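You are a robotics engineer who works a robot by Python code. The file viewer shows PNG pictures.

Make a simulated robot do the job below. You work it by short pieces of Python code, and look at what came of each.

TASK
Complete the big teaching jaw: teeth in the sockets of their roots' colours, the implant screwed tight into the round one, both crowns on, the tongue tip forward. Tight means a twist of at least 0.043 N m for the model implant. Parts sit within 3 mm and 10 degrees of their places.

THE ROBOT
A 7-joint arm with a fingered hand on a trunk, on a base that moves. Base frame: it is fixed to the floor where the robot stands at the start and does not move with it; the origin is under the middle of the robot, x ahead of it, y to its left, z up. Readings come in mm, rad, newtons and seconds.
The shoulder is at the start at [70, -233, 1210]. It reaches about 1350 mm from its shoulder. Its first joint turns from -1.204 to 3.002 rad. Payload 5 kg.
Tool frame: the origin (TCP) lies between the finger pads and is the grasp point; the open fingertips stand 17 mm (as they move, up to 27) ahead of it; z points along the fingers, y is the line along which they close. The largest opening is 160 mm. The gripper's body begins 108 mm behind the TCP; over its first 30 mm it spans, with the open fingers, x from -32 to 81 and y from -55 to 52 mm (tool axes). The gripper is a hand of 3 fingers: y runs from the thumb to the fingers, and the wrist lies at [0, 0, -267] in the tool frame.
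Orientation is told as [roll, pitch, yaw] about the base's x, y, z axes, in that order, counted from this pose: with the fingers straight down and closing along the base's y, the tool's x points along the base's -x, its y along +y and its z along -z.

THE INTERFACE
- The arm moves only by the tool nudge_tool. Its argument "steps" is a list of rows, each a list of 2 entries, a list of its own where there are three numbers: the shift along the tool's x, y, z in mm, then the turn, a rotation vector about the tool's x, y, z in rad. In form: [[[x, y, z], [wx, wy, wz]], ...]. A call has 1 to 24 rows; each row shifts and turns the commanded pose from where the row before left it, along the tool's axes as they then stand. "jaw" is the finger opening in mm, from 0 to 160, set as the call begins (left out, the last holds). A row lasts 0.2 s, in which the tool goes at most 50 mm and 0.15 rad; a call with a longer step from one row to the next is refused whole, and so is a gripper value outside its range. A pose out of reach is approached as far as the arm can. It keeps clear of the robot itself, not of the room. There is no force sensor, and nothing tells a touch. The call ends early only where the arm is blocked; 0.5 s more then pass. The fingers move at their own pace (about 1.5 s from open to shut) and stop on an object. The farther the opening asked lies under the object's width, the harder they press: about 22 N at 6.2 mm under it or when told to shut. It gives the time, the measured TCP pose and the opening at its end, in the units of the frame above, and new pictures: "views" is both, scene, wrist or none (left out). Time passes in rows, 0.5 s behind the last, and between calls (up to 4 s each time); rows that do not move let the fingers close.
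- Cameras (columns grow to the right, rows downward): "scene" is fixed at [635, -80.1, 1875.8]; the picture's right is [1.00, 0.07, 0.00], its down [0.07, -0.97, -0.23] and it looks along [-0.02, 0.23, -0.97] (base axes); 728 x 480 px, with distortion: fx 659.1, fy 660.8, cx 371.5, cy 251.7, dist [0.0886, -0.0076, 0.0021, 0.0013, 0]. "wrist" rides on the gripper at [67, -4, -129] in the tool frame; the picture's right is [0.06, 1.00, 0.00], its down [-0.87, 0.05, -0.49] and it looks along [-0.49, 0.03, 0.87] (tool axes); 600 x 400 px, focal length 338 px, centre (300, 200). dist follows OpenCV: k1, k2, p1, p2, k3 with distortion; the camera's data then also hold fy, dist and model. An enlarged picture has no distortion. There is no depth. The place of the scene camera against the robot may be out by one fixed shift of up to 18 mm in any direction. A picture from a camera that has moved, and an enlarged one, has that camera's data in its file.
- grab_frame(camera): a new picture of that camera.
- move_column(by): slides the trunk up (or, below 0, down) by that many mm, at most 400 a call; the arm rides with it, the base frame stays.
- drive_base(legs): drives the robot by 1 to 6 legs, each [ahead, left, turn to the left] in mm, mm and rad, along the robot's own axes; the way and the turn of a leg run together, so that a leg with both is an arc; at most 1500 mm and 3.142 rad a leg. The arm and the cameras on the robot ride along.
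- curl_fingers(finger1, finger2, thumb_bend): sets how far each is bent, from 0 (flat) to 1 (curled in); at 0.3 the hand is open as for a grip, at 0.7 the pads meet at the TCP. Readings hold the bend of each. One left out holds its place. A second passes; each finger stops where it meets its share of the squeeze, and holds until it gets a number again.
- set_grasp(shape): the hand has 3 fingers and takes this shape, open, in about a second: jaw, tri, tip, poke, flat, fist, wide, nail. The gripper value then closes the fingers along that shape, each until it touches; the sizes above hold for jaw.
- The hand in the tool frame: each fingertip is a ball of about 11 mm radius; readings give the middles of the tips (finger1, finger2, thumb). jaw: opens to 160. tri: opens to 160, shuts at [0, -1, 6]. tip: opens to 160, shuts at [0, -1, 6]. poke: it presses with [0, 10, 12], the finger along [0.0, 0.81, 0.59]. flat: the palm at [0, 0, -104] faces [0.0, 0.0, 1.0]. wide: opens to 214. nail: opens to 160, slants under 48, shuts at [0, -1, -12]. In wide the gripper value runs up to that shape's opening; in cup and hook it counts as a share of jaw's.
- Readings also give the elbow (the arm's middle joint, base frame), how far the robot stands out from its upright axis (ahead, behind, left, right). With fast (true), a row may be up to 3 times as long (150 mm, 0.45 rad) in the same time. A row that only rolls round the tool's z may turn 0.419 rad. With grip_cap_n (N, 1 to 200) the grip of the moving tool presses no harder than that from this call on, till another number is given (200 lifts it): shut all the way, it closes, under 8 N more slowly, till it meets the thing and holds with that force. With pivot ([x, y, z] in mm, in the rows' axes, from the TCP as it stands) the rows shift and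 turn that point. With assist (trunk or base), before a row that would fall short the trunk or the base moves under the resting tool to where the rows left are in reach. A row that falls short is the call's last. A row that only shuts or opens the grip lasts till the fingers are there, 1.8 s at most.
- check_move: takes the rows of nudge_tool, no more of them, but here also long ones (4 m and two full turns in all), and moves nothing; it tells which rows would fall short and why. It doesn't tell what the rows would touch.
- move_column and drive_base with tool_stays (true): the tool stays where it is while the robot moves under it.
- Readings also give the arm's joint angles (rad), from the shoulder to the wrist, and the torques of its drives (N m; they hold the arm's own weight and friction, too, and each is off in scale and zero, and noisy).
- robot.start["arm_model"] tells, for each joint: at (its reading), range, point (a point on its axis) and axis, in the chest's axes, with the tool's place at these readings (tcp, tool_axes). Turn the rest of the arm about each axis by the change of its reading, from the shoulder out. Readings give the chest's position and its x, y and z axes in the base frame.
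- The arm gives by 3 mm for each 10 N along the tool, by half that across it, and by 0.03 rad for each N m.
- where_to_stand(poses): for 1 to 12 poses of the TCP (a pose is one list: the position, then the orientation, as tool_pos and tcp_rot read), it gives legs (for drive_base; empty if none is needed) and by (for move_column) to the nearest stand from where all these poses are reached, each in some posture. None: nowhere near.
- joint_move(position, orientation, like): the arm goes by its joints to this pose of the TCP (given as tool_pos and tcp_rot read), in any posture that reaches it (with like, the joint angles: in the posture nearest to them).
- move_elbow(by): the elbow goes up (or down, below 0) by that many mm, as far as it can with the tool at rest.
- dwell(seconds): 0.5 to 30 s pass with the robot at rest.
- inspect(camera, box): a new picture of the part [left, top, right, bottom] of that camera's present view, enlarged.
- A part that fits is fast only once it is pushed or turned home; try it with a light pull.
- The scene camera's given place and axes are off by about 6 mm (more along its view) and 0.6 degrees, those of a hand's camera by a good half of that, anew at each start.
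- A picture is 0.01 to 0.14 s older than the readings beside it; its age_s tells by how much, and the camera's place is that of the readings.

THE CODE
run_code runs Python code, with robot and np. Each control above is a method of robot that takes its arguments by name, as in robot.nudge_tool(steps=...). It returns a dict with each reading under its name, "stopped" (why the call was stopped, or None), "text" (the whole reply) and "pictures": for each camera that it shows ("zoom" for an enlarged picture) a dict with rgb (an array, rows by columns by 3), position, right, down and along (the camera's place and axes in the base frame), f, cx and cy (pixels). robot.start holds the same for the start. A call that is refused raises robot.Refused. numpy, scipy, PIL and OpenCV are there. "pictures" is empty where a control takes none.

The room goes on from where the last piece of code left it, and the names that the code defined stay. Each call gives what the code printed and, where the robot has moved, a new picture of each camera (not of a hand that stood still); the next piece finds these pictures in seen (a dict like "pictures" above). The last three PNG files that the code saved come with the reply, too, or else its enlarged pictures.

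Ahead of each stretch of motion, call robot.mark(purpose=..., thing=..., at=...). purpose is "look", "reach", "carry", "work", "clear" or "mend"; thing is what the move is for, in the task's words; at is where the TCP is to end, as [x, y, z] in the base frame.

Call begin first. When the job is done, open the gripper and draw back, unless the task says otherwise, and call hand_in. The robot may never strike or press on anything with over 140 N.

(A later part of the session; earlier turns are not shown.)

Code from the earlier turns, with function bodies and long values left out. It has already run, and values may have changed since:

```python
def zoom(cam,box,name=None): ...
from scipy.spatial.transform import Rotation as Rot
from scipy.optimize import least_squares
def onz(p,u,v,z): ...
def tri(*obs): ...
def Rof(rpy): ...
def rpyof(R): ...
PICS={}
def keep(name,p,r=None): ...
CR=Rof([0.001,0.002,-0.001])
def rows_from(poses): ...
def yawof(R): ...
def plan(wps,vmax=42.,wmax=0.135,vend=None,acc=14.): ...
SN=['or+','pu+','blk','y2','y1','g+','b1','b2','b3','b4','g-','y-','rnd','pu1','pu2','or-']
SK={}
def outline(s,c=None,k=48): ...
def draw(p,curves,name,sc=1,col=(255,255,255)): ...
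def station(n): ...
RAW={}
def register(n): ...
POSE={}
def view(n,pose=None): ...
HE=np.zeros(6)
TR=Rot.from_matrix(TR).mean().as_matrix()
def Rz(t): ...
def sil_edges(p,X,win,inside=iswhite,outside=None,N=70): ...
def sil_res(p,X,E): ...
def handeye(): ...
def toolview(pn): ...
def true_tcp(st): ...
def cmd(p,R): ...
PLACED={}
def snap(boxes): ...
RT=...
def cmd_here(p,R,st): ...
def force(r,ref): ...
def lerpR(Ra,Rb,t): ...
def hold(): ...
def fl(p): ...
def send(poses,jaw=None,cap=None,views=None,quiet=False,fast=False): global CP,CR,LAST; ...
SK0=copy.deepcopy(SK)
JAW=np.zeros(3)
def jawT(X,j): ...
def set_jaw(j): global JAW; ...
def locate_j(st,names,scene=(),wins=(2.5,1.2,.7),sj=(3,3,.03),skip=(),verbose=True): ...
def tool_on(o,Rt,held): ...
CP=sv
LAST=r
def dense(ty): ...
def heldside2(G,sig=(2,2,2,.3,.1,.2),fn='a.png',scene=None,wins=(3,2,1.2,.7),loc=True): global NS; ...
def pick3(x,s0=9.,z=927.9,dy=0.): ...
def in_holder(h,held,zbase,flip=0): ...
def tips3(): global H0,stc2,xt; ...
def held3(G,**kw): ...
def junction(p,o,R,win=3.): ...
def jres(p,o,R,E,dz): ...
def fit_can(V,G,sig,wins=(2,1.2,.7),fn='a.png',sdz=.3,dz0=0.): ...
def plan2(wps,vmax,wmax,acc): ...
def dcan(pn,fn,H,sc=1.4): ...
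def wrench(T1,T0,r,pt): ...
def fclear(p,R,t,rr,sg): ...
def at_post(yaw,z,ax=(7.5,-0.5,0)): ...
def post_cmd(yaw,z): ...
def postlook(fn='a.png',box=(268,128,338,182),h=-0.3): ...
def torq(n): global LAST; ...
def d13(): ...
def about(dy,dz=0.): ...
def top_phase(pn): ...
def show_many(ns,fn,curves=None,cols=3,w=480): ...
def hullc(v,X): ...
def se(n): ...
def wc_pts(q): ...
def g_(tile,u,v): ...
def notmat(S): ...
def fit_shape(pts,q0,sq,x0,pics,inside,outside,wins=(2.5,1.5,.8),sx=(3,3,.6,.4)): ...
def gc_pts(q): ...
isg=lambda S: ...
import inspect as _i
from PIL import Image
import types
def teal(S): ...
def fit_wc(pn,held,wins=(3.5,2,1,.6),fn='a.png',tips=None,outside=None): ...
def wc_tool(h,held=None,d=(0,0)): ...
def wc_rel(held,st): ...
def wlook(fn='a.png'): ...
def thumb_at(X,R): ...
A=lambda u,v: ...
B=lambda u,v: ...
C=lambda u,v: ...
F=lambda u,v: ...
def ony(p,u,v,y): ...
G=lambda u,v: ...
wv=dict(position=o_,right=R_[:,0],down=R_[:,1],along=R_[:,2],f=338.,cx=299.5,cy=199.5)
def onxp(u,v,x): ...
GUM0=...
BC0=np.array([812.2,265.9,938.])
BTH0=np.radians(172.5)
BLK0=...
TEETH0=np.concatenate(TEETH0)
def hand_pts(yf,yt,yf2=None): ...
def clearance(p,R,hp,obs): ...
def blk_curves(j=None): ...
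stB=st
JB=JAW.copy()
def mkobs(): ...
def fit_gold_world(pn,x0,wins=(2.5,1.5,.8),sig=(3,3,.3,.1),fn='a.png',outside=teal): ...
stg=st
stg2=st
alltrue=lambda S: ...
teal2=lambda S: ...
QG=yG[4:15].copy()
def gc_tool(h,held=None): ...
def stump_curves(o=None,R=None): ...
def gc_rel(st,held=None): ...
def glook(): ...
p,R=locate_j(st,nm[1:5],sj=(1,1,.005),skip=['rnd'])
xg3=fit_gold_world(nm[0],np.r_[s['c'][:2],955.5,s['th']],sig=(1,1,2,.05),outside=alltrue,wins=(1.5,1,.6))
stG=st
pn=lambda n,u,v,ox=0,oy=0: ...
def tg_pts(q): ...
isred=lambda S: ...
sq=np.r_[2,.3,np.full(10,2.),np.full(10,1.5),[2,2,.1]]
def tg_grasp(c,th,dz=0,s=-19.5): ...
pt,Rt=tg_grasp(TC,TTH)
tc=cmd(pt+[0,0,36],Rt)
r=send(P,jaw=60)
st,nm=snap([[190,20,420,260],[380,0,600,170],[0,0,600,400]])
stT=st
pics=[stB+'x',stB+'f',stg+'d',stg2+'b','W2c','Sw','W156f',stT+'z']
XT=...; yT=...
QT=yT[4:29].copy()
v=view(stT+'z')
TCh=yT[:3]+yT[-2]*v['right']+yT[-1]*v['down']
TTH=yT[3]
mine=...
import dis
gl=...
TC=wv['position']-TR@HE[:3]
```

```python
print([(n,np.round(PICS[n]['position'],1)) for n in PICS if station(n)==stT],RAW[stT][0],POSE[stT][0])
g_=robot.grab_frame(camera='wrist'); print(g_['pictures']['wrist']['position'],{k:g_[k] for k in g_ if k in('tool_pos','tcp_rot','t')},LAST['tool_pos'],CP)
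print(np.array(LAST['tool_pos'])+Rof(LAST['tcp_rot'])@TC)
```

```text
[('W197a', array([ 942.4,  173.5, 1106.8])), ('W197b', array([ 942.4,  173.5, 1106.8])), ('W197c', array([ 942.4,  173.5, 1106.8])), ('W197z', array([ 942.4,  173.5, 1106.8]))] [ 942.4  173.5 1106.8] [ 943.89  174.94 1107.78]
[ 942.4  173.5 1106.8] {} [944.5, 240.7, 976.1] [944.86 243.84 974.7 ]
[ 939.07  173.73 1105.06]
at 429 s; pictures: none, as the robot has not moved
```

```python
pt,Rt=tg_grasp(yT[:3],TTH,dz=-0.3); tc=(pt-[1.0,-1.8,2.0],cmd_here(pt,Rt,stT)[1]); print(pt,tc[0]-CP)
r=send(plan([(np.r_[tc[0][:2],CP[2]-12],tc[1]),tc],vmax=14,acc=6)); ref=r
st,nm=snap([[110,0,500,260],[380,0,600,170]]); stT2=st
def fit_tg(v,o,R,free,wins=(2.5,1.2,.7),fn='a.png',outside=None):
    X0=tg_pts(QT); x=np.zeros(6); sg=np.array(free,float)
    pose=lambda x:(o+R@x[:3],R@Rot.from_rotvec(x[3:]).as_matrix())
    for win in wins:
        o1,R1=pose(x); E,mp=sil_edges(v,X0@R1.T+o1,win,inside=isred,outside=outside or (lambda S:(S[...,1]<-5)|((np.abs(S[...,1])<14)&(S[...,0]>52))),N=140)
        def res(x):
            o1,R1=pose(x); r=sil_res(v,X0@R1.T+o1,E)*mp/.2; return np.r_[np.sign(r)*np.sqrt(2*np.log1p(r*r)),x/sg]
        s=least_squares(res,x,x_scale=sg); x=s.x
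    o1,R1=pose(x); print('change',x[:3],np.degrees(x[3:]),len(E),round(s.cost,1)); draw(v,[hullc(v,X0@R1.T+o1)],fn,1.3,col=(0,0,255)); return o1,R1
oT,RT=fit_tg(view(nm[0]),yT[:3],Rz(TTH),[2,2,.7,.005,.005,.02])
p,R=true_tcp(st); print('true-cmd',p-CP,'in hand',R.T@(oT-p),'tips in tongue',[(RT.T@(p+R@np.array(t)-oT)).round(1) for t in LAST['fingertips']])
```

```text
[945.52 244.5  940.53] [ -0.34   2.45 -36.17]
t 430.4 n 5 cmd [944.52 246.3  938.53] err [ 0.28 -3.    1.87] rot err [-0.01 -0.02 -0.66] w 59.4 stop None
change [-0.63  1.28 -1.53] [-0.06  0.12  0.27] 111 26.0
true-cmd [ 0.95 -1.82  1.43] in hand [18.82 -0.94  6.03] tips in tongue [array([ -4. , -41. ,  -0.7]), array([-33.9, -40.2,  -1.9]), array([-18.6,  41.4,   0.9])]
at 430 s; pictures: scene, wrist, a.png
```

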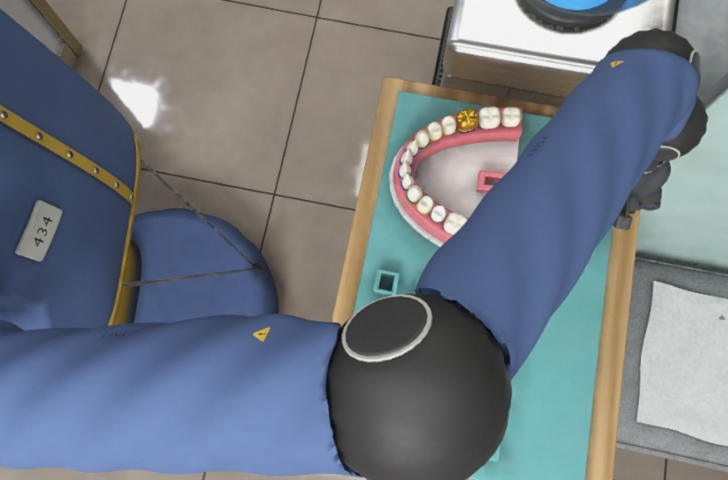

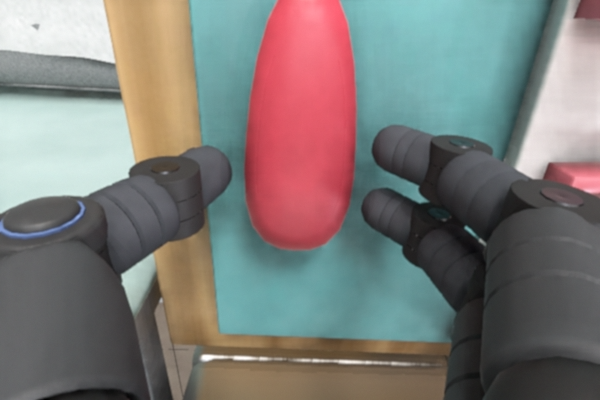

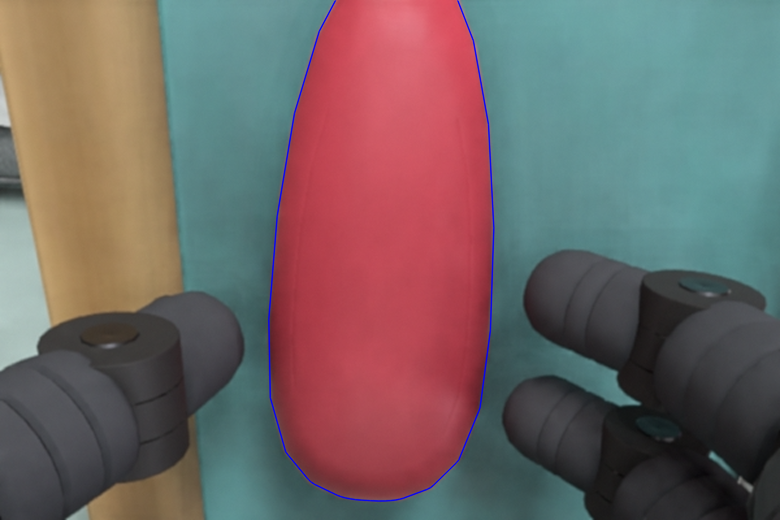

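```python
r=send(hold(),jaw=0); print(r['fingertips'],force(r,ref))
st,nm=snap([[110,0,500,260],[380,0,600,170]]); stT3=st
p2,R2=true_tcp(stT2); heldt0=(R2.T@(oT-p2),R2.T@RT)
heldt=fit_tg(toolview(nm[0]),*heldt0,[1,2,.5,.02,.01,.03]); print(heldt)
p,R=true_tcp(st); print('true-cmd',p-CP)
```

```text
t 431.8 n 1 cmd [944.52 246.3  938.53] err [-0.52 -2.1   0.87] rot err [-0.01 -0.02 -0.66] w 40.9 stop None
[[15.5, 30.9, 6.6], [-15.5, 31.8, 6.0], [-0.5, -31.1, 5.3]] [ 1.53 -0.44 -2.24]
change [ 0.22 -1.12  0.76] [ 0.35  0.48 -0.03] 90 14.0
(array([19.05,  0.17,  5.26]), array([[ 1.  , -0.01,  0.01],
       [-0.01, -1.  , -0.  ],
       [ 0.01,  0.  , -1.  ]]))
true-cmd [ 0.46 -2.18  1.1 ]
at 432 s; pictures: scene, wrist, a.png
```

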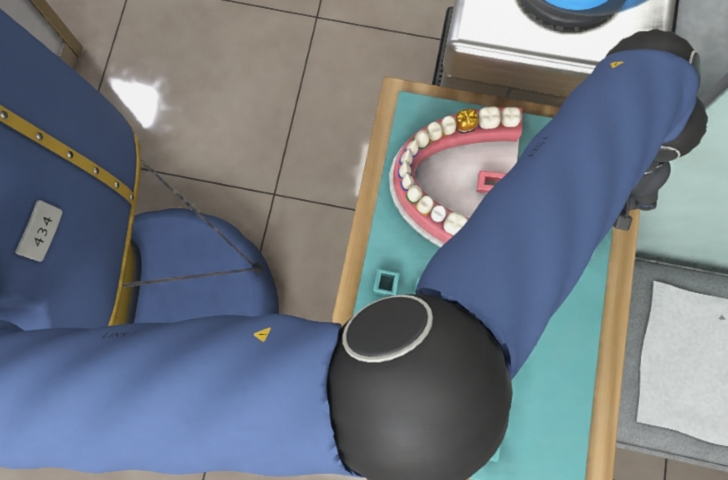

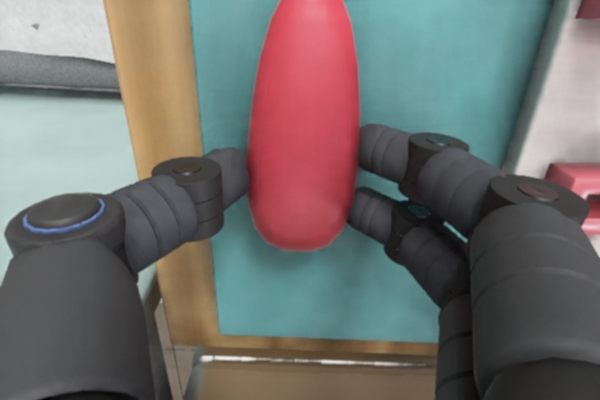

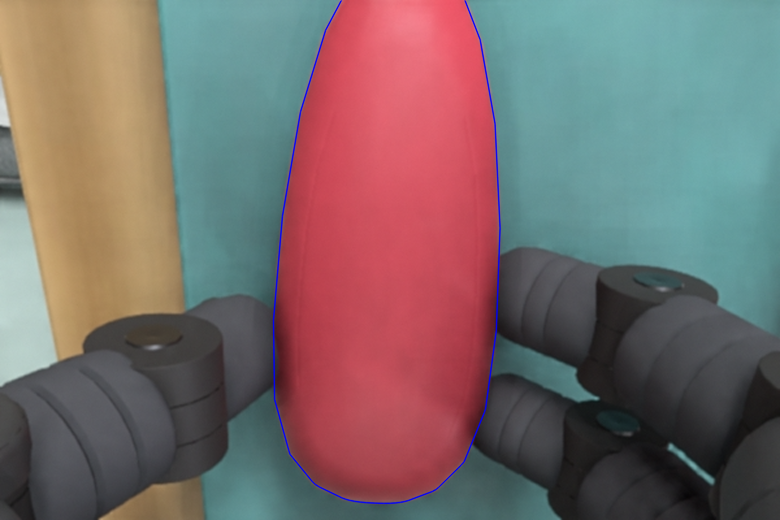

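```python
p3,R3=true_tcp(stT3); oT3=p3+R3@heldt[0]; RT3=R3@heldt[1]; print(oT3)
PEG=np.array([-18.4,0,-7.3])   # top of the holder's slot in the tongue's frame, first guess
def slot_pose(): return jawT(BC0,JAW)[0],Rz(BTH0+JAW[2])
def tg_tool(h,held=None):
    c,Q_=slot_pose(); return tool_on(c+[0,0,h]-Q_@PEG,Q_,held or heldt)
pt,Rt=tg_tool(27); print(pt,np.degrees(rpyof(Rt)))
tc=cmd(pt,Rt); A_=CP.copy()
w=[(A_+[0,0,26],CR),(A_+[-6,1,50],lerpR(CR,tc[1],.08)),(np.r_[A_[:2]*.62+tc[0][:2]*.38,998],lerpR(CR,tc[1],.5)),(np.r_[A_[:2]*.13+tc[0][:2]*.87,992],lerpR(CR,tc[1],.94)),(tc[0]+[0,0,5],tc[1]),tc]
P=plan(w,vmax=32,acc=6,wmax=0.13); print(len(P))
obs=dict(gum=jawT(GUM0,JAW),teeth=jawT(TEETH0,JAW),gold=gc_pts(QG)@Rz(xg3[3]).T+xg3[:3],block=jawT(BLK0,JAW))
XTh=np.r_[tg_pts(QT),[PEG+[a_,b_,-17] for a_ in(-13,0,13) for b_ in(-6,6)]]@heldt[1].T+heldt[0]
for q in P: print(q[0].round(),round(yawof(q[1])),min(v[0] for v in clearance(q[0]+[0,0,1.5],q[1],hand_pts(31,-31),obs).values()),clearance(q[0]+[0,0,1.5],q[1],[('c',XTh,0)],obs))
print(clearance(*tg_tool(0),hand_pts(31,-31),obs),clearance(*tg_tool(0),hand_pts(38,-39),obs))
print(robot.check_move(steps=rows_from(P))['text'][:200])
```

```text
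[942.26 225.24 934.43]
[806.77 266.86 977.3 ] [-0.08  0.79 -4.02]
18
[945. 246. 942.] 83 61.6 {'gum': (85.4, 'c'), 'teeth': (98.3, 'c'), 'gold': (169.3, 'c'), 'block': (92.8, 'c')}
[945. 246. 952.] 83 65.0 {'gum': (85.4, 'c'), 'teeth': (97.0, 'c'), 'gold': (168.3, 'c'), 'block': (93.4, 'c')}
[944. 246. 968.] 83 69.6 {'gum': (85.6, 'c'), 'teeth': (96.2, 'c'), 'gold': (167.6, 'c'), 'block': (95.9, 'c')}
[940. 247. 985.] 78 77.3 {'gum': (82.2, 'c'), 'teeth': (89.6, 'c'), 'gold': (165.9, 'c'), 'block': (97.3, 'c')}
[934. 248. 991.] 72 76.4 {'gum': (72.6, 'c'), 'teeth': (79.0, 'c'), 'gold': (161.6, 'c'), 'block': (92.9, 'c')}
[926. 249. 994.] 64 71.0 {'gum': (61.6, 'c'), 'teeth': (65.7, 'c'), 'gold': (155.2, 'c'), 'block': (84.3, 'c')}
[916. 250. 996.] 57 65.5 {'gum': (51.2, 'c'), 'teeth': (53.5, 'c'), 'gold': (148.2, 'c'), 'block': (75.7, 'c')}
[906. 252. 997.] 50 60.0 {'gum': (43.5, 'c'), 'teeth': (42.5, 'c'), 'gold': (138.9, 'c'), 'block': (66.0, 'c')}
[896. 253. 998.] 42 54.8 {'gum': (41.0, 'c'), 'teeth': (35.9, 'c'), 'gold': (129.2, 'c'), 'block': (57.3, 'c')}
[885. 254. 998.] 35 50.4 {'gum': (42.4, 'c'), 'teeth': (35.0, 'c'), 'gold': (117.7, 'c'), 'block': (50.9, 'c')}
[874. 256. 998.] 27 46.8 {'gum': (44.7, 'c'), 'teeth': (38.7, 'c'), 'gold': (106.3, 'c'), 'block': (44.6, 'c')}
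[862. 258. 997.] 20 44.0 {'gum': (47.2, 'c'), 'teeth': (41.2, 'c'), 'gold': (94.7, 'c'), 'block': (36.5, 'c')}
[849. 259. 995.] 13 42.3 {'gum': (49.5, 'c'), 'teeth': (44.8, 'c'), 'gold': (81.8, 'c'), 'block': (30.2, 'c')}
[836. 261. 994.] 6 41.1 {'gum': (50.5, 'c'), 'teeth': (46.8, 'c'), 'gold': (70.5, 'c'), 'block': (27.9, 'c')}
[824. 263. 992.] 1 39.9 {'gum': (50.1, 'c'), 'teeth': (47.6, 'c'), 'gold': (61.4, 'c'), 'block': (26.1, 'c')}
[811. 265. 987.] -3 35.2 {'gum': (45.9, 'c'), 'teeth': (46.1, 'c'), 'gold': (53.6, 'c'), 'block': (21.0, 'c')}
[806. 265. 979.] -4 28.1 {'gum': (40.8, 'c'), 'teeth': (43.5, 'c'), 'gold': (49.9, 'c'), 'block': (13.5, 'c')}
[806. 265. 975.] -4 24.5 {'gum': (39.0, 'c'), 'teeth': (43.2, 'c'), 'gold': (49.6, 'c'), 'block': (9.5, 'c')}
{'gum': (15.6, 'f1'), 'teeth': (11.9, 'th'), 'gold': (20.5, 'f1'), 'block': (5.6, 'f2')} {'gum': (10.9, 'f1'), 'teeth': (11.0, 'f1'), 'gold': (16.3, 'f1'), 'block': (12.2, 'f2')}
every row is in reach
fingertips at the last pose, as now bent (base frame): [[794.0, 296.0, 971.0], [824.0, 294.0, 971.0], [804.0, 232.0, 972.0]]
at 432 s; pictures: scene, wrist
```

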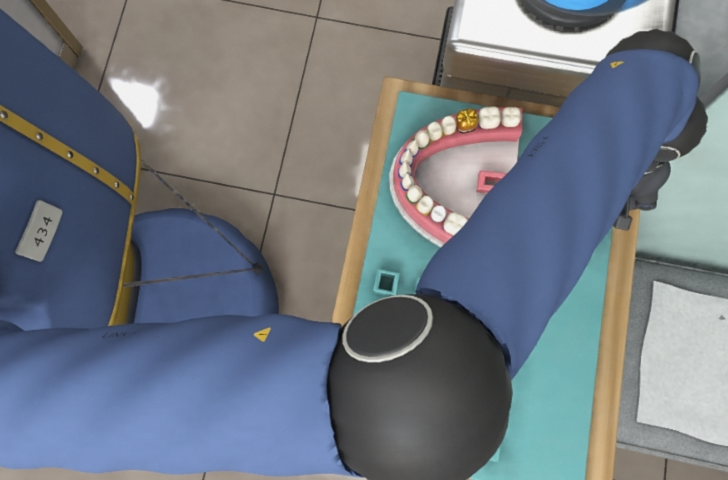

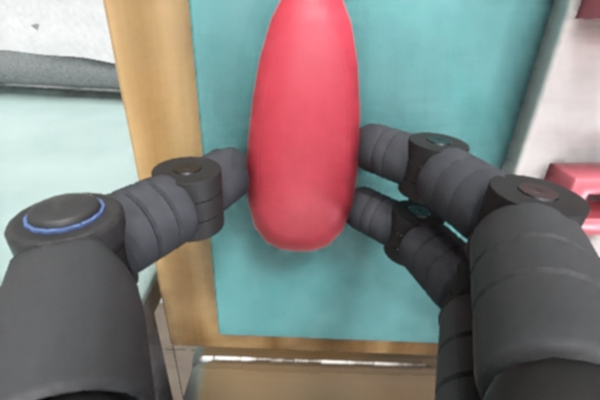

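```python
robot.mark(purpose='carry',thing='tongue',at=[float(x) for x in tg_tool(0)[0]])
tcH=tc
P=plan([w[0],w[1],(np.r_[A_[:2]*.5+tc[0][:2]*.5,996],lerpR(CR,tc[1],.62))],vmax=32,acc=7,wmax=0.135); print(len(P))
r=send(P); print(r['fingertips'])
st,nm=snap([[110,0,500,260],[0,0,600,400]]); stT4=st
heldt2=fit_tg(toolview(nm[0]),*heldt,[.7,1,.7,.03,.03,.02]); print(heldt2)
```

```text
13
t 434.8 n 13 cmd [875.24 255.82 996.  ] err [ 2.06 -1.52  1.2 ] rot err [-0.16  0.1  -0.31] w 40.9 stop None
[[15.5, 30.9, 6.6], [-15.5, 31.8, 6.0], [-0.5, -31.1, 5.3]]
change [-0.03 -0.09 -0.04] [ 1.61 -0.53 -0.08] 69 11.9
(array([19.02,  0.26,  5.3 ]), array([[ 1.  , -0.  ,  0.  ],
       [-0.  , -1.  ,  0.03],
       [ 0.  , -0.03, -1.  ]]))
at 435 s; pictures: scene, wrist, a.png
```

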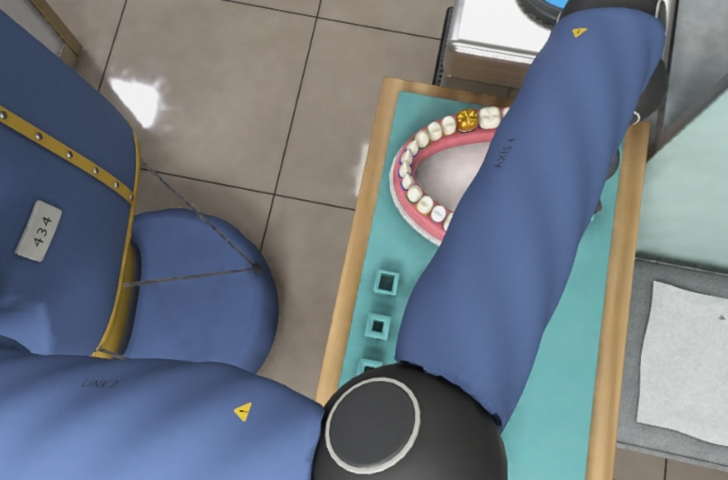

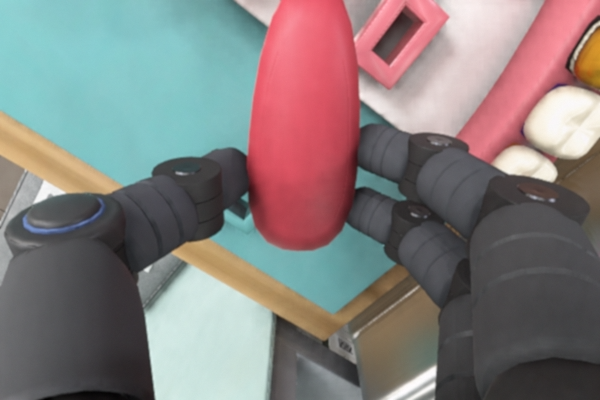

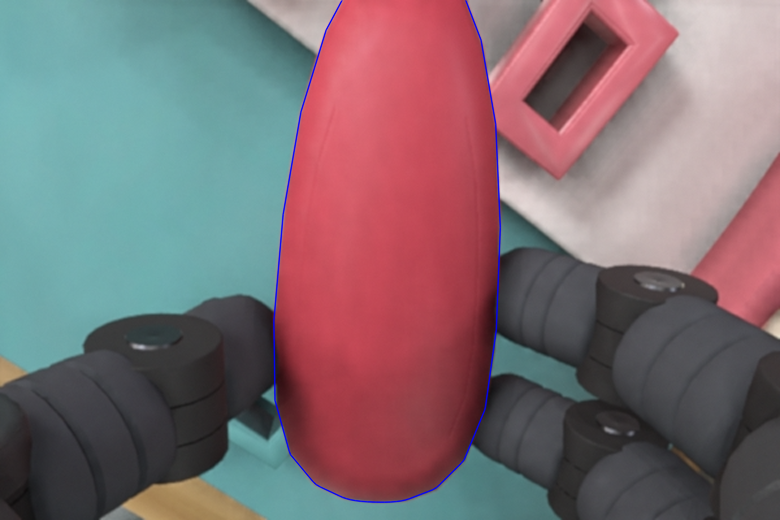

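```python
for k,b in zip('xyz',[[335,0,470,90],[440,0,600,200],[200,180,280,240]]): keep(st+k,zoom('wrist',b)); register(st+k)
Image.fromarray(view(st+'x')['rgb']).save('b.png')
tc=tcH; A2=CP.copy()
P=plan([(np.r_[A2[:2]*.3+tc[0][:2]*.7,991],lerpR(CR,tc[1],.85)),(tc[0]+[0,0,5],tc[1]),tc],vmax=28,acc=7,wmax=0.13); print(len(P))
r=send(P); ref=r; print(r['fingertips'],r['joint angles'])
st,nm=snap([[110,0,500,260],[0,0,260,200],[340,0,600,200],[170,240,400,400],[0,0,600,400]]); stT5=st
keep('Szb',zoom('scene',[540,160,640,250])); register('Szb')
Image.fromarray(view(nm[3])['rgb']).save('a.png'); Image.fromarray(view('Szb')['rgb']).save('c.png')
```

```text
9
t 437.1 n 9 cmd [805.95 265.35 975.32] err [ 1.55 -2.55  0.68] rot err [ 0.07  0.25 -0.15] w 40.9 stop None
[[15.5, 30.9, 6.6], [-15.5, 31.8, 6.0], [-0.5, -31.1, 5.3]] [2.047, 0.145, -1.946, 1.71, -1.208, 0.44, 1.625]
at 437 s; pictures: scene, wrist, b.png, a.png, c.png
```

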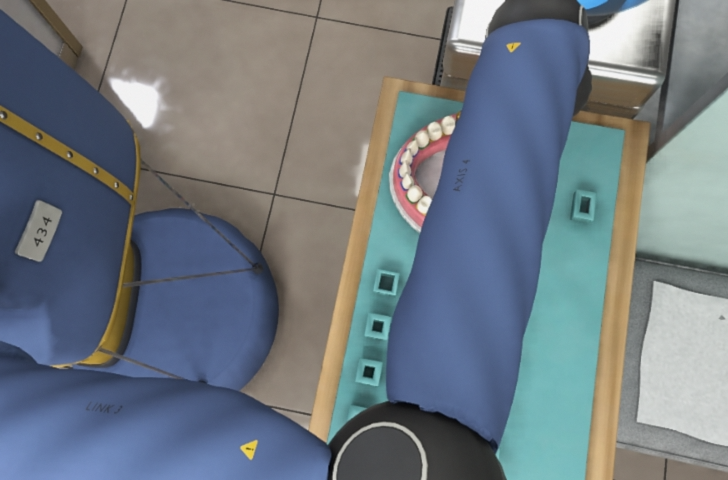

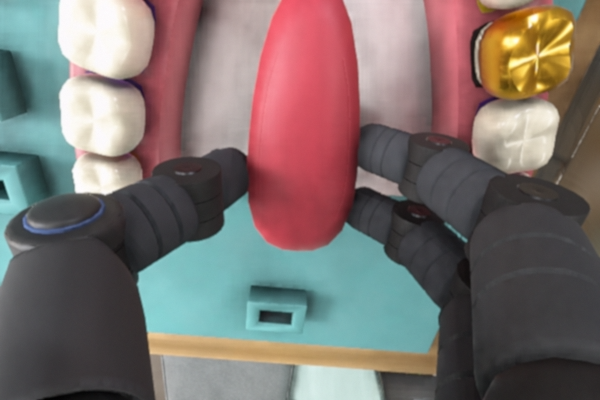

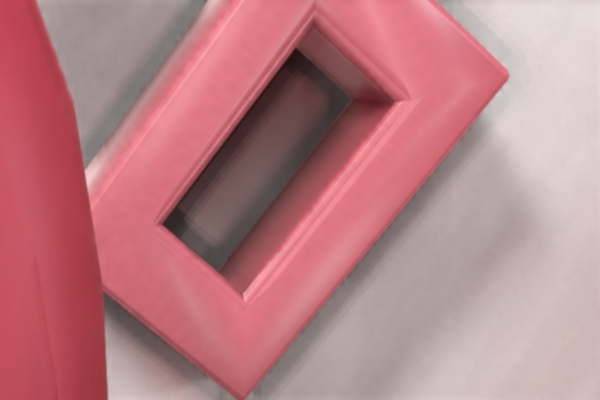

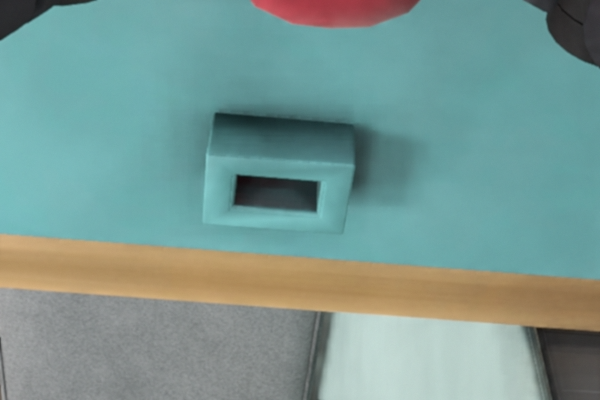

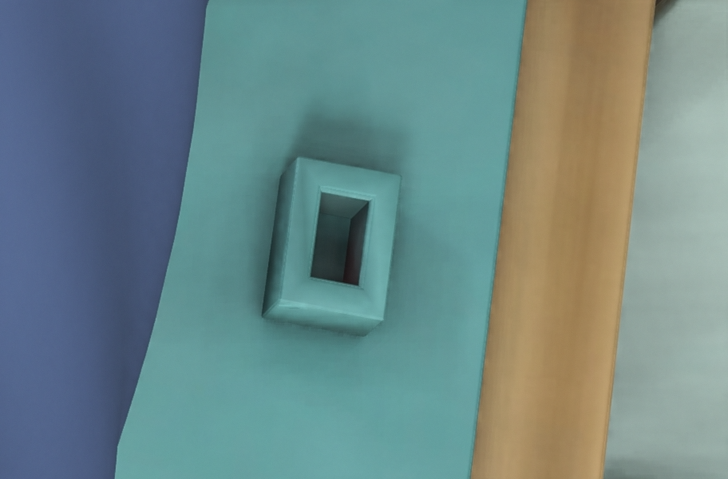

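```python
v=view('Szb'); w5=view(stT5+'d')
for z in(925,926.6,928): 
    X=np.array([onz(v,*q,z) for q in[(297,157),(401,175),(383,321),(279,303)]]); S_=np.array([onz(v,*q,z-1) for q in[(321,192),(369,201),(359,285),(311,277)]])
    print(z,X.mean(0),S_.mean(0),np.linalg.norm(X-np.roll(X,1,0),axis=1).round(1),np.linalg.norm(S_-np.roll(S_,1,0),axis=1).round(1),np.degrees(np.arctan2(*(X[3]+X[2]-X[0]-X[1])[1::-1])).round(1),X[3],X[2])
print('base',onz(v,262,316,909.3),onz(v,365,335,909.3))
for a_,b_ in[((297,157),(354,165)),((401,175),(343,234)),((383,321),(203,223)),((279,303),(206,154))]: print(tri((v,*a_),(w5,*b_)))
oS,RS=fit_tg(view('Sw'),oT3,Rz(TTH),[3,3,.01,.001,.001,.03],fn='a.png'); print(oS,np.degrees(np.arctan2(RS[1,0],RS[0,0])))
p,R=locate_j(stT5,[stT5+'b',stT5+'c'],sj=(1.5,1.5,.01),skip=['rnd','blk'])
draw(view(stT5+'e'),[jawT(GUM0[GUM0[:,2]==921][::40],JAW)[:0]][:0]+blk_curves()+[outline(SK['blk'])]+[hullc(view(stT5+'e'),dense(PLACED[n][0])@PLACED[n][2].T+PLACED[n][1]) for n in('pu1','pu2','or-','pu+','y2')],'b.png',2,col=(0,0,255))
```

```text
925 [945.85 244.33 925.  ] [946.16 244.67 924.  ] [44.  29.7 44.  29.4] [25.6 13.7 25.3 13.6] -97.1 [928.5  224.16 925.  ] [957.72 220.84 925.  ]
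926.6 [945.33 243.79 926.6 ] [945.65 244.13 925.6 ] [44.  29.7 43.9 29.4] [25.6 13.7 25.3 13.6] -97.1 [928.02 223.65 926.6 ] [957.19 220.34 926.6 ]
928 [944.89 243.32 928.  ] [945.2  243.66 927.  ] [43.9 29.6 43.8 29.3] [25.5 13.7 25.2 13.6] -97.1 [927.59 223.21 928.  ] [956.72 219.9  928.  ]
base [928.36 224.91 909.3 ] [957.74 221.23 909.3 ]
(array([933.39, 267.1 , 925.24]), [0.7, 0.7])
(array([962.82, 263.57, 925.45]), [0.7, 0.7])
(array([957.1 , 220.04, 925.44]), [0.7, 0.7])
(array([927.91, 223.45, 925.5 ]), [0.7, 0.7])
change [-0.77  1.03  0.  ] [ 0.02  0.01 -0.15] 140 36.9
[943.38 225.87 934.43] -97.72305201489952
W201 rims [] hold 3 teeth 4 med 0.19 
  jaw [-6.03 -1.93] 4.0 change [ 0.28 -0.39] 0.15 TCP [807.95 263.41 977.54] true-cmd [ 1.99 -1.93  2.23]
at 437 s; pictures: a.png, b.png
```

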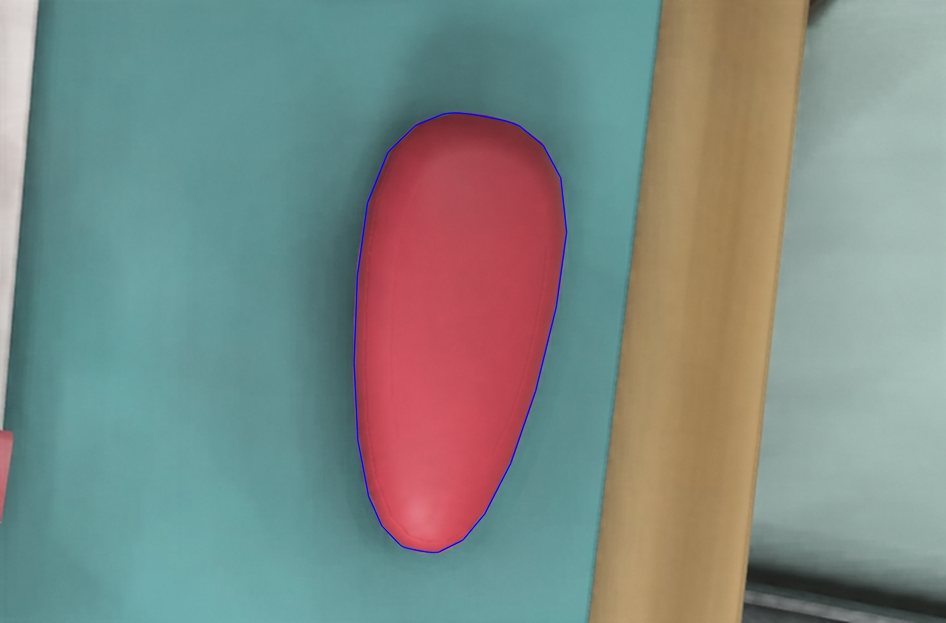

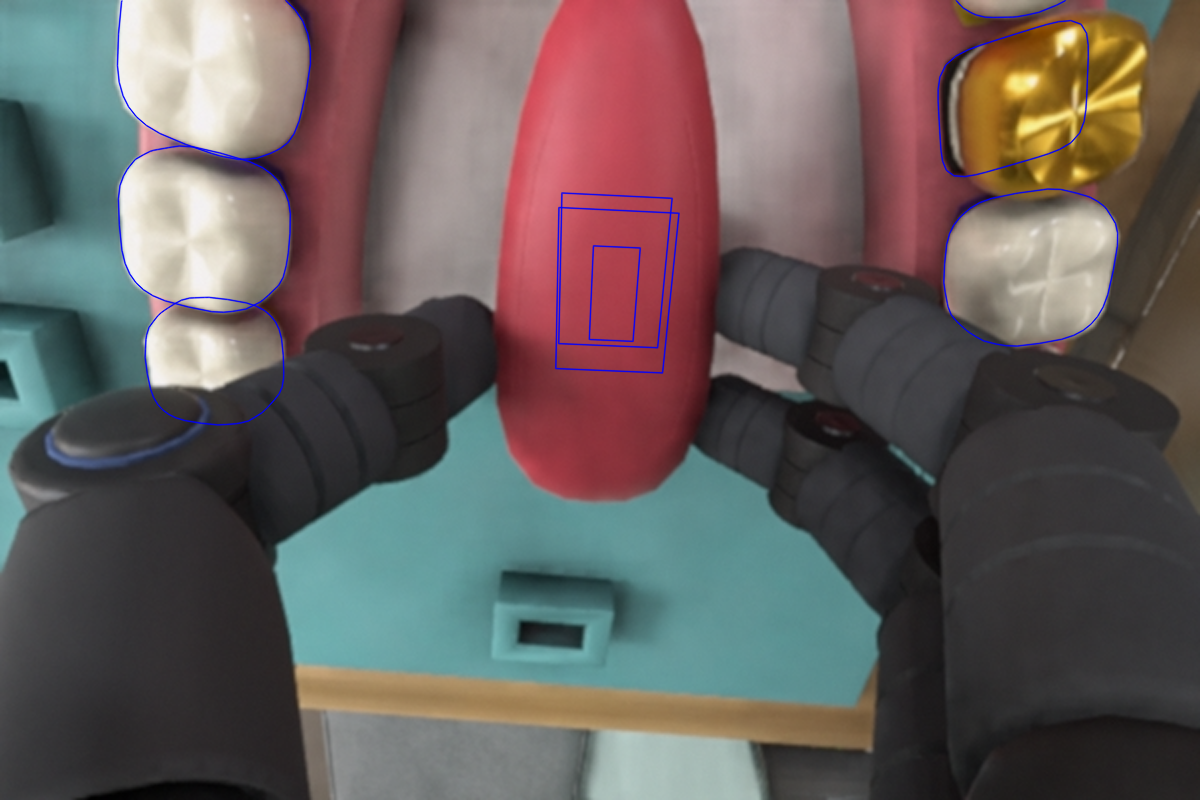

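```python
J5=JAW.copy(); P5=POSE[stT5]
BOX=np.array([[x,y,z] for x in(-22,22) for y in(-14.8,14.8) for z in(-16.5,0)])
def fit_block(pn,j):
    v=view(pn); x=np.zeros(3); X=lambda x:jawT(BOX@Rz(BTH0+x[2]).T+BC0+Rz(BTH0)@[x[0],x[1],0],j)
    for win in(3,1.5,.8):
        E,mp=sil_edges(v,X(x),win,inside=lambda S:S[...,1]>16,outside=lambda S:(S[...,1]<12)&(S[...,0]>42),N=120)
        s=least_squares(lambda x:np.r_[(lambda r:np.sign(r)*np.sqrt(2*np.log1p(r*r)))(sil_res(v,X(x),E)*mp/.25),x/[3,3,.01]],x); x=s.x
    print(pn,'block offset (front, left)',x[:2],np.degrees(x[2]).round(2),len(E),round(s.cost,1)); return X(x)
out={}
out[stB+'e']=fit_block(stB+'e',JB)
for s_,pns,pb_ in[(stT4,['y'],'x'),(stG,['b','c','e'],'d'),('W189',['b','c','e'],'d'),('W191',['b','c','e'],'d')]:
    set_jaw(J5); locate_j(s_,[s_+k for k in pns],sj=(.3,.3,.002),skip=['rnd','blk']); out[s_+pb_]=fit_block(s_+pb_,JAW)
set_jaw(J5)
show_many(list(out),'a.png',curves=lambda v:[hullc(v,X) for n,X in out.items() if np.allclose(view(n)['position'],v['position'])])
C_=np.array([SK0[n]['c'][:2] for n in SN]); M_=(C_+C_[::-1])/2; print((M_[:8]-BC0[:2])@Rz(BTH0)[:2,:2])
```

```text
W184e block offset (front, left) [0.83 0.11] -0.34 90 19.9
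W200 rims [] hold 0 teeth 2 med 0.19 
  jaw [-5.98 -1.82] 3.99 change [0.05 0.11] -0.01 TCP [876.98 254.47 997.87] true-cmd [ 1.75 -1.35  1.87]
W200x block offset (front, left) [ 0.5  -0.84] -0.01 56 5.9
W196 rims [] hold 0 teeth 3 med 0.12 
  jaw [-6.05 -1.84] 3.97 change [-0.01  0.09] -0.03 TCP [ 759.87  349.6  1007.88] true-cmd [ 2.39 -0.83  3.82]
W196d block offset (front, left) [ 0.33 -0.22] 0.15 39 9.1
W189 rims [] hold 0 teeth 3 med 0.11 
  jaw [-5.91 -1.92] 3.97 change [0.12 0.01] -0.03 TCP [761.86 347.96 995.61] true-cmd [ 2.08 -0.94  3.13]
W189d block offset (front, left) [ 0.51 -0.59] 0.17 37 8.9
W191 rims [] hold 0 teeth 4 med 0.15 
  jaw [-5.89 -1.9 ] 3.91 change [0.14 0.03] -0.09 TCP [759.61 350.25 977.57] true-cmd [ 2.01 -0.13  2.1 ]
W191d block offset (front, left) [ 0.53 -0.72] 0.35 29 9.0
[[-12.52  -0.6 ]
 [ 19.23  -0.56]
 [ 52.12  -0.51]
 [ 78.47  -0.44]
 [ 98.35  -0.41]
 [115.57  -0.39]
 [127.74  -0.37]
 [134.1   -0.35]]
at 437 s; pictures: a.png
```

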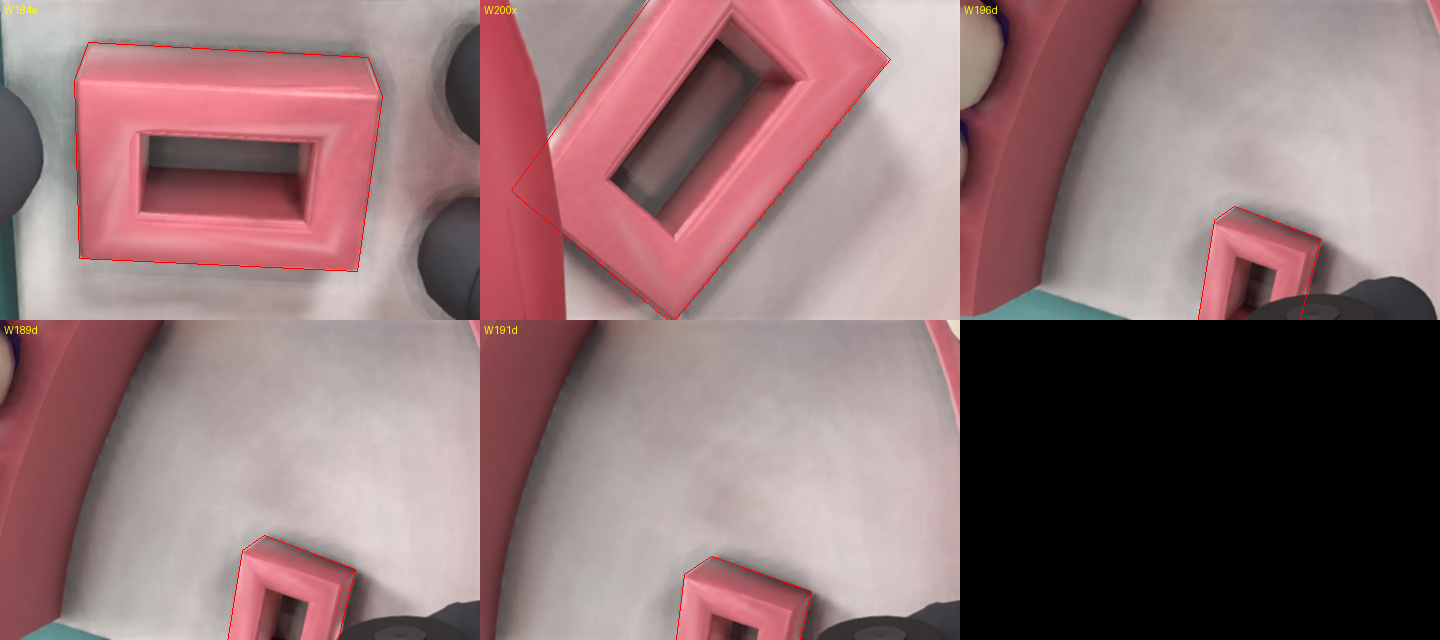

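```python
BC0=BC0+Rz(BTH0)@[0.5,-0.57,-0.6]; PEG=np.array([-18.4,0,-9.0]); POSE[stT5]=P5
heldt3=fit_tg(toolview(stT5+'a'),*heldt,[.7,1,.7,.01,.02,.02],outside=lambda S:(S[...,1]<14)&(S[...,0]>45)); heldt=(0.5*(heldt[0]+heldt3[0]),heldt[1])
def tg_rel(st,held=None):
    held=held or heldt; p,R=true_tcp(st); c,Q_=slot_pose(); Rt=R@held[1]; o=p+R@held[0]+Rt@PEG
    print('peg vs slot (front,left,up)',Q_.T@(o-c),'peg end',Q_.T@(o+Rt@[0,0,-15]-c),'rot',np.degrees(Rot.from_matrix(Q_.T@Rt).as_rotvec()))
tg_rel(stT5)
def tlook():
    st,nm=snap([[110,0,500,260],[0,0,260,200],[340,0,600,200],[0,0,600,400]])
    locate_j(st,nm[1:3],sj=(.7,.7,.004),skip=['rnd','blk']); tg_rel(st)
    h=fit_tg(toolview(nm[0]),*heldt,[.7,1,.7,.01,.02,.02],outside=lambda S:(S[...,1]<14)&(S[...,0]>45)); return st,nm
tc=cmd_here(*tg_tool(18.5),stT5); print(tc[0]-CP)
r=send(plan([(np.r_[tc[0][:2],CP[2]-3],tc[1]),tc],vmax=4,acc=3)); print(force(r,ref)); ref=r
st,nm=tlook()
```

```text
change [-0.08 -0.07  0.01] [ 0.52 -0.5  -0.1 ] 79 11.6
peg vs slot (front,left,up) [-1.56  3.64 26.15] peg end [-1.48  3.64 11.15] rot [-0.02 -0.31 -0.33]
[-1.4   3.74 -7.64]
t 438.2 n 4 cmd [804.55 269.09 967.67] err [ 1.05 -1.99  2.03] rot err [ 0.2   0.21 -0.42] w 39.4 stop None
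[ 0.02  0.32 -0.33]
W202 rims [] hold 0 teeth 3 med 0.19 
  jaw [-5.81 -2.06] 3.94 change [ 0.23 -0.13] -0.06 TCP [806.45 267.67 970.22] true-cmd [ 1.9  -1.42  2.55]
peg vs slot (front,left,up) [ 0.32 -0.71 18.83] peg end [ 0.29 -0.75  3.83] rot [-0.17  0.14 -0.28]
change [ 0.02 -0.05 -0.25] [ 0.14 -0.36 -0.12] 86 12.3
at 438 s; pictures: scene, wrist, a.png
```

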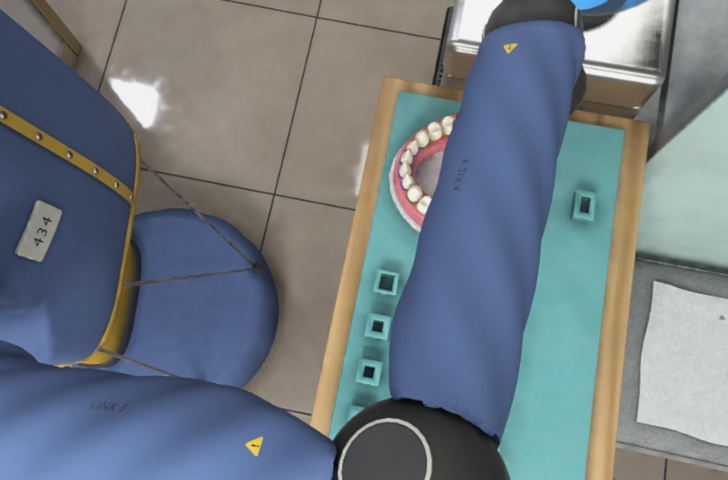

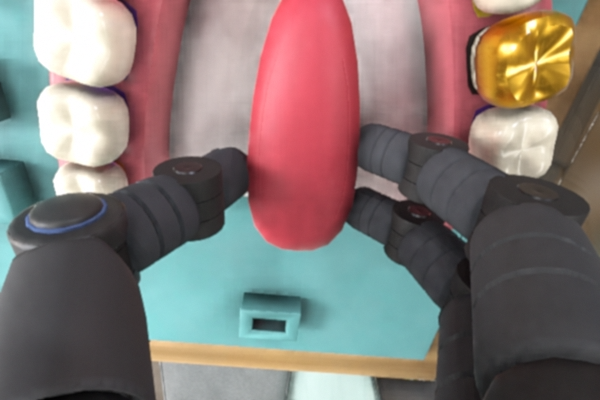

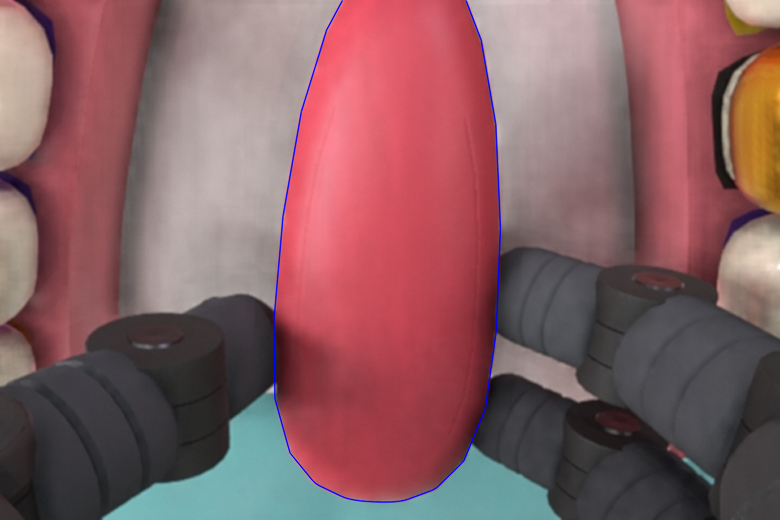

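```python
d=slot_pose()[1]@[-0.25,0.6,0]
r=send([(CP+d+[0,0,-z],CR) for z in(1.2,3.8,6.6,9.4,11)]); print('force',force(r,ref),r['fingertips'])
st,nm=tlook()
keep(st+'z',zoom('wrist',[455,10,545,110])); register(st+'z'); Image.fromarray(view(st+'z')['rgb']).save('b.png')
```

```text
t 439.4 n 5 cmd [804.76 268.47 956.67] err [ 1.44 -1.87  0.93] rot err [ 0.2   0.21 -0.42] w 39.3 stop None
force [ 0.88 -0.23 -0.38] [[15.5, 30.9, 6.6], [-15.5, 31.8, 6.0], [-0.5, -31.1, 5.3]]
W203 rims [] hold 0 teeth 2 med 0.2 
  jaw [-5.67 -1.73] 4.04 change [0.14 0.33] 0.11 TCP [807.39 267.57 958.76] true-cmd [ 2.63 -0.91  2.09]
peg vs slot (front,left,up) [-0.52 -0.26  7.36] peg end [-0.57 -0.31 -7.64] rot [-0.19  0.19 -0.44]
change [ 0.   -0.01 -0.23] [ 0.08 -0.55 -0.16] 83 10.2
at 439 s; pictures: scene, wrist, a.png, b.png
```

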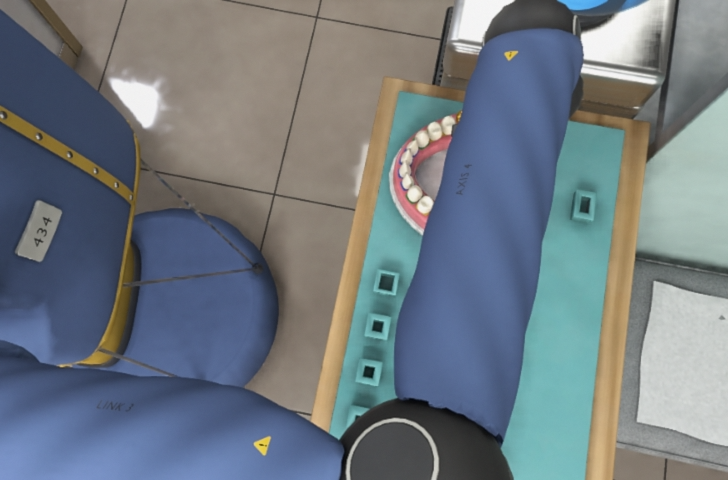

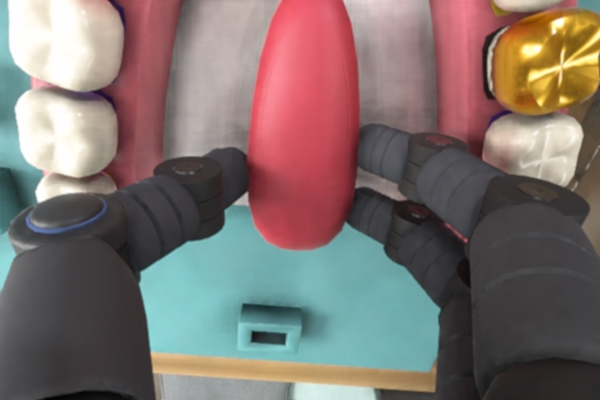

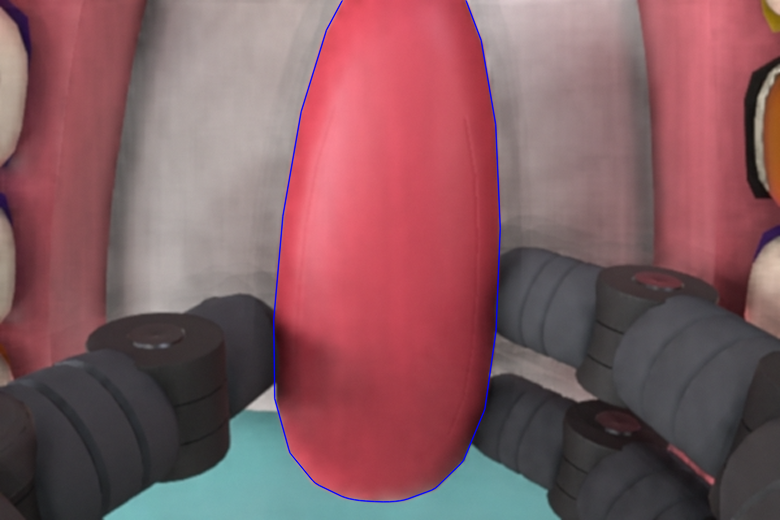

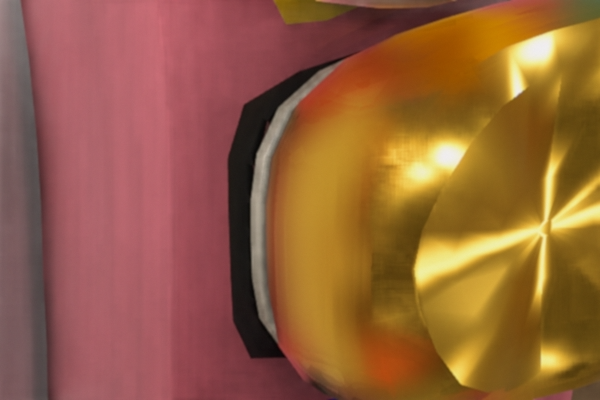

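```python
ref=r; robot.mark(purpose='work',thing='tongue',at=[float(x) for x in tg_tool(0)[0]])
r=send([(CP+[-0.3,0,-z],CR) for z in(2.6,5.6,8.4,10.6,12)]); print('force',force(r,ref),r['fingertips'])
st,nm=tlook()
```

```text
t 440.7 n 5 cmd [804.46 268.47 944.67] err [ 1.94 -1.17  5.63] rot err [ 0.08  0.1  -0.42] w 39.5 stop None
force [-1.29 -0.11 11.72] [[15.5, 30.9, 6.6], [-15.5, 31.8, 6.0], [-0.5, -31.1, 5.3]]
W204 rims [] hold 0 teeth 3 med 0.27 
  jaw [-6.   -1.44] 3.99 change [-0.33  0.29] -0.06 TCP [806.2  267.87 951.58] true-cmd [ 1.74 -0.61  6.91]
peg vs slot (front,left,up) [ 0.33 -0.22  0.18] peg end [  0.26  -0.23 -14.82] rot [-0.04  0.25 -0.3 ]
change [-0.08 -0.06  0.52] [ 0.11 -0.78 -0.21] 76 14.8
at 441 s; pictures: scene, wrist, a.png
```

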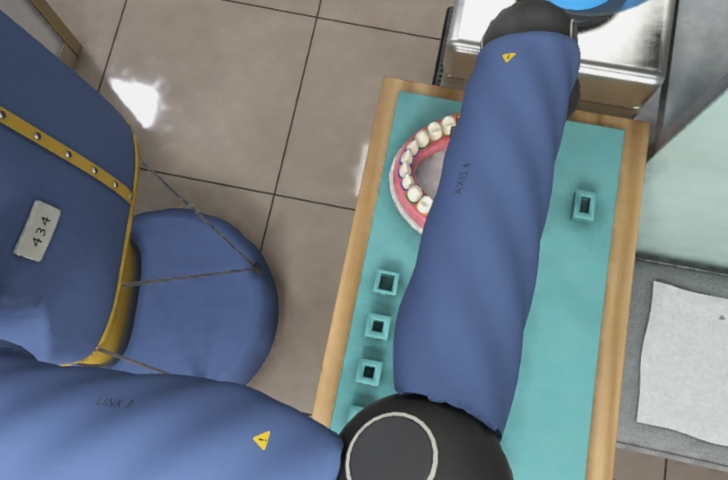

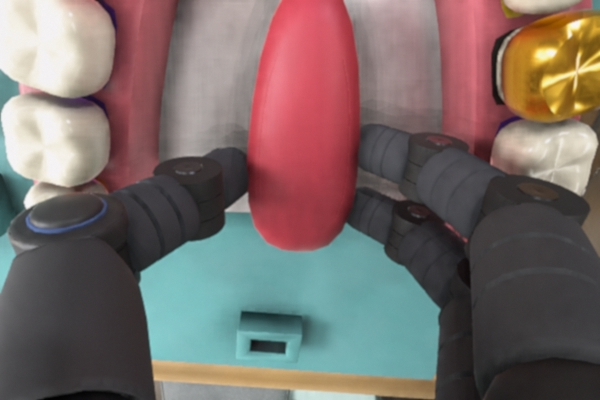

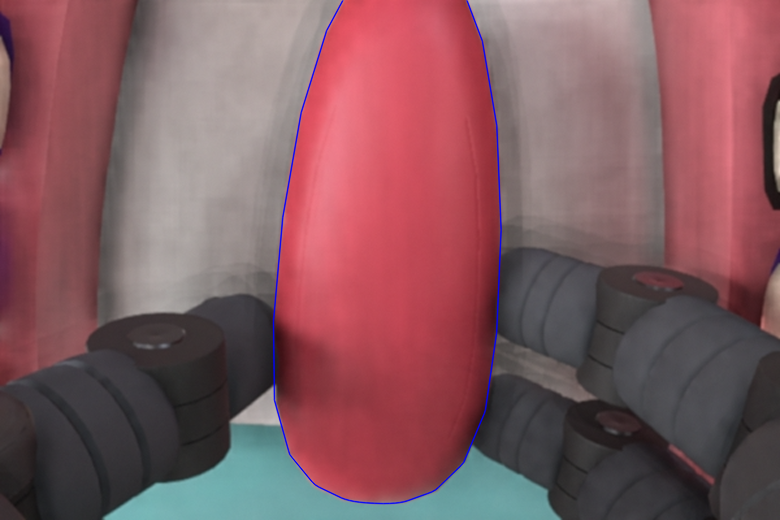

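```python
r=send([(CP+[0,0,z],CR) for z in(3,5.2)]); print('force',force(r,ref))
robot.mark(purpose='clear',thing='tongue',at=[float(x) for x in CP+[-20,0,110]])
r=send(hold()*2+plan([(CP+[0,0,45],CR),(CP+[-25,-8,115],CR)],vmax=34,acc=10),jaw=56); print(r['fingertips'])
st,nm=snap([[0,0,600,400],[100,0,300,200],[300,0,500,200],[200,0,420,220]]); stE=st
Image.fromarray(view(nm[0])['rgb']).resize((1200,800),Image.BICUBIC).save('a.png')
```

```text
t 441.2 n 2 cmd [804.46 268.47 949.87] err [ 2.34 -0.47  0.63] rot err [ 0.09  0.21 -0.42] w 39.2 stop None
force [-0.08  0.36 -0.07]
t 444.5 n 9 cmd [ 779.46  260.47 1064.87] err [ 0.84 -0.57  3.13] rot err [ 0.26  0.2  -0.42] w 54.2 stop None
[[14.1, 39.4, 7.1], [-15.1, 38.5, 7.3], [-0.5, -39.8, 4.7]]
at 444 s; pictures: scene, wrist, a.png
```

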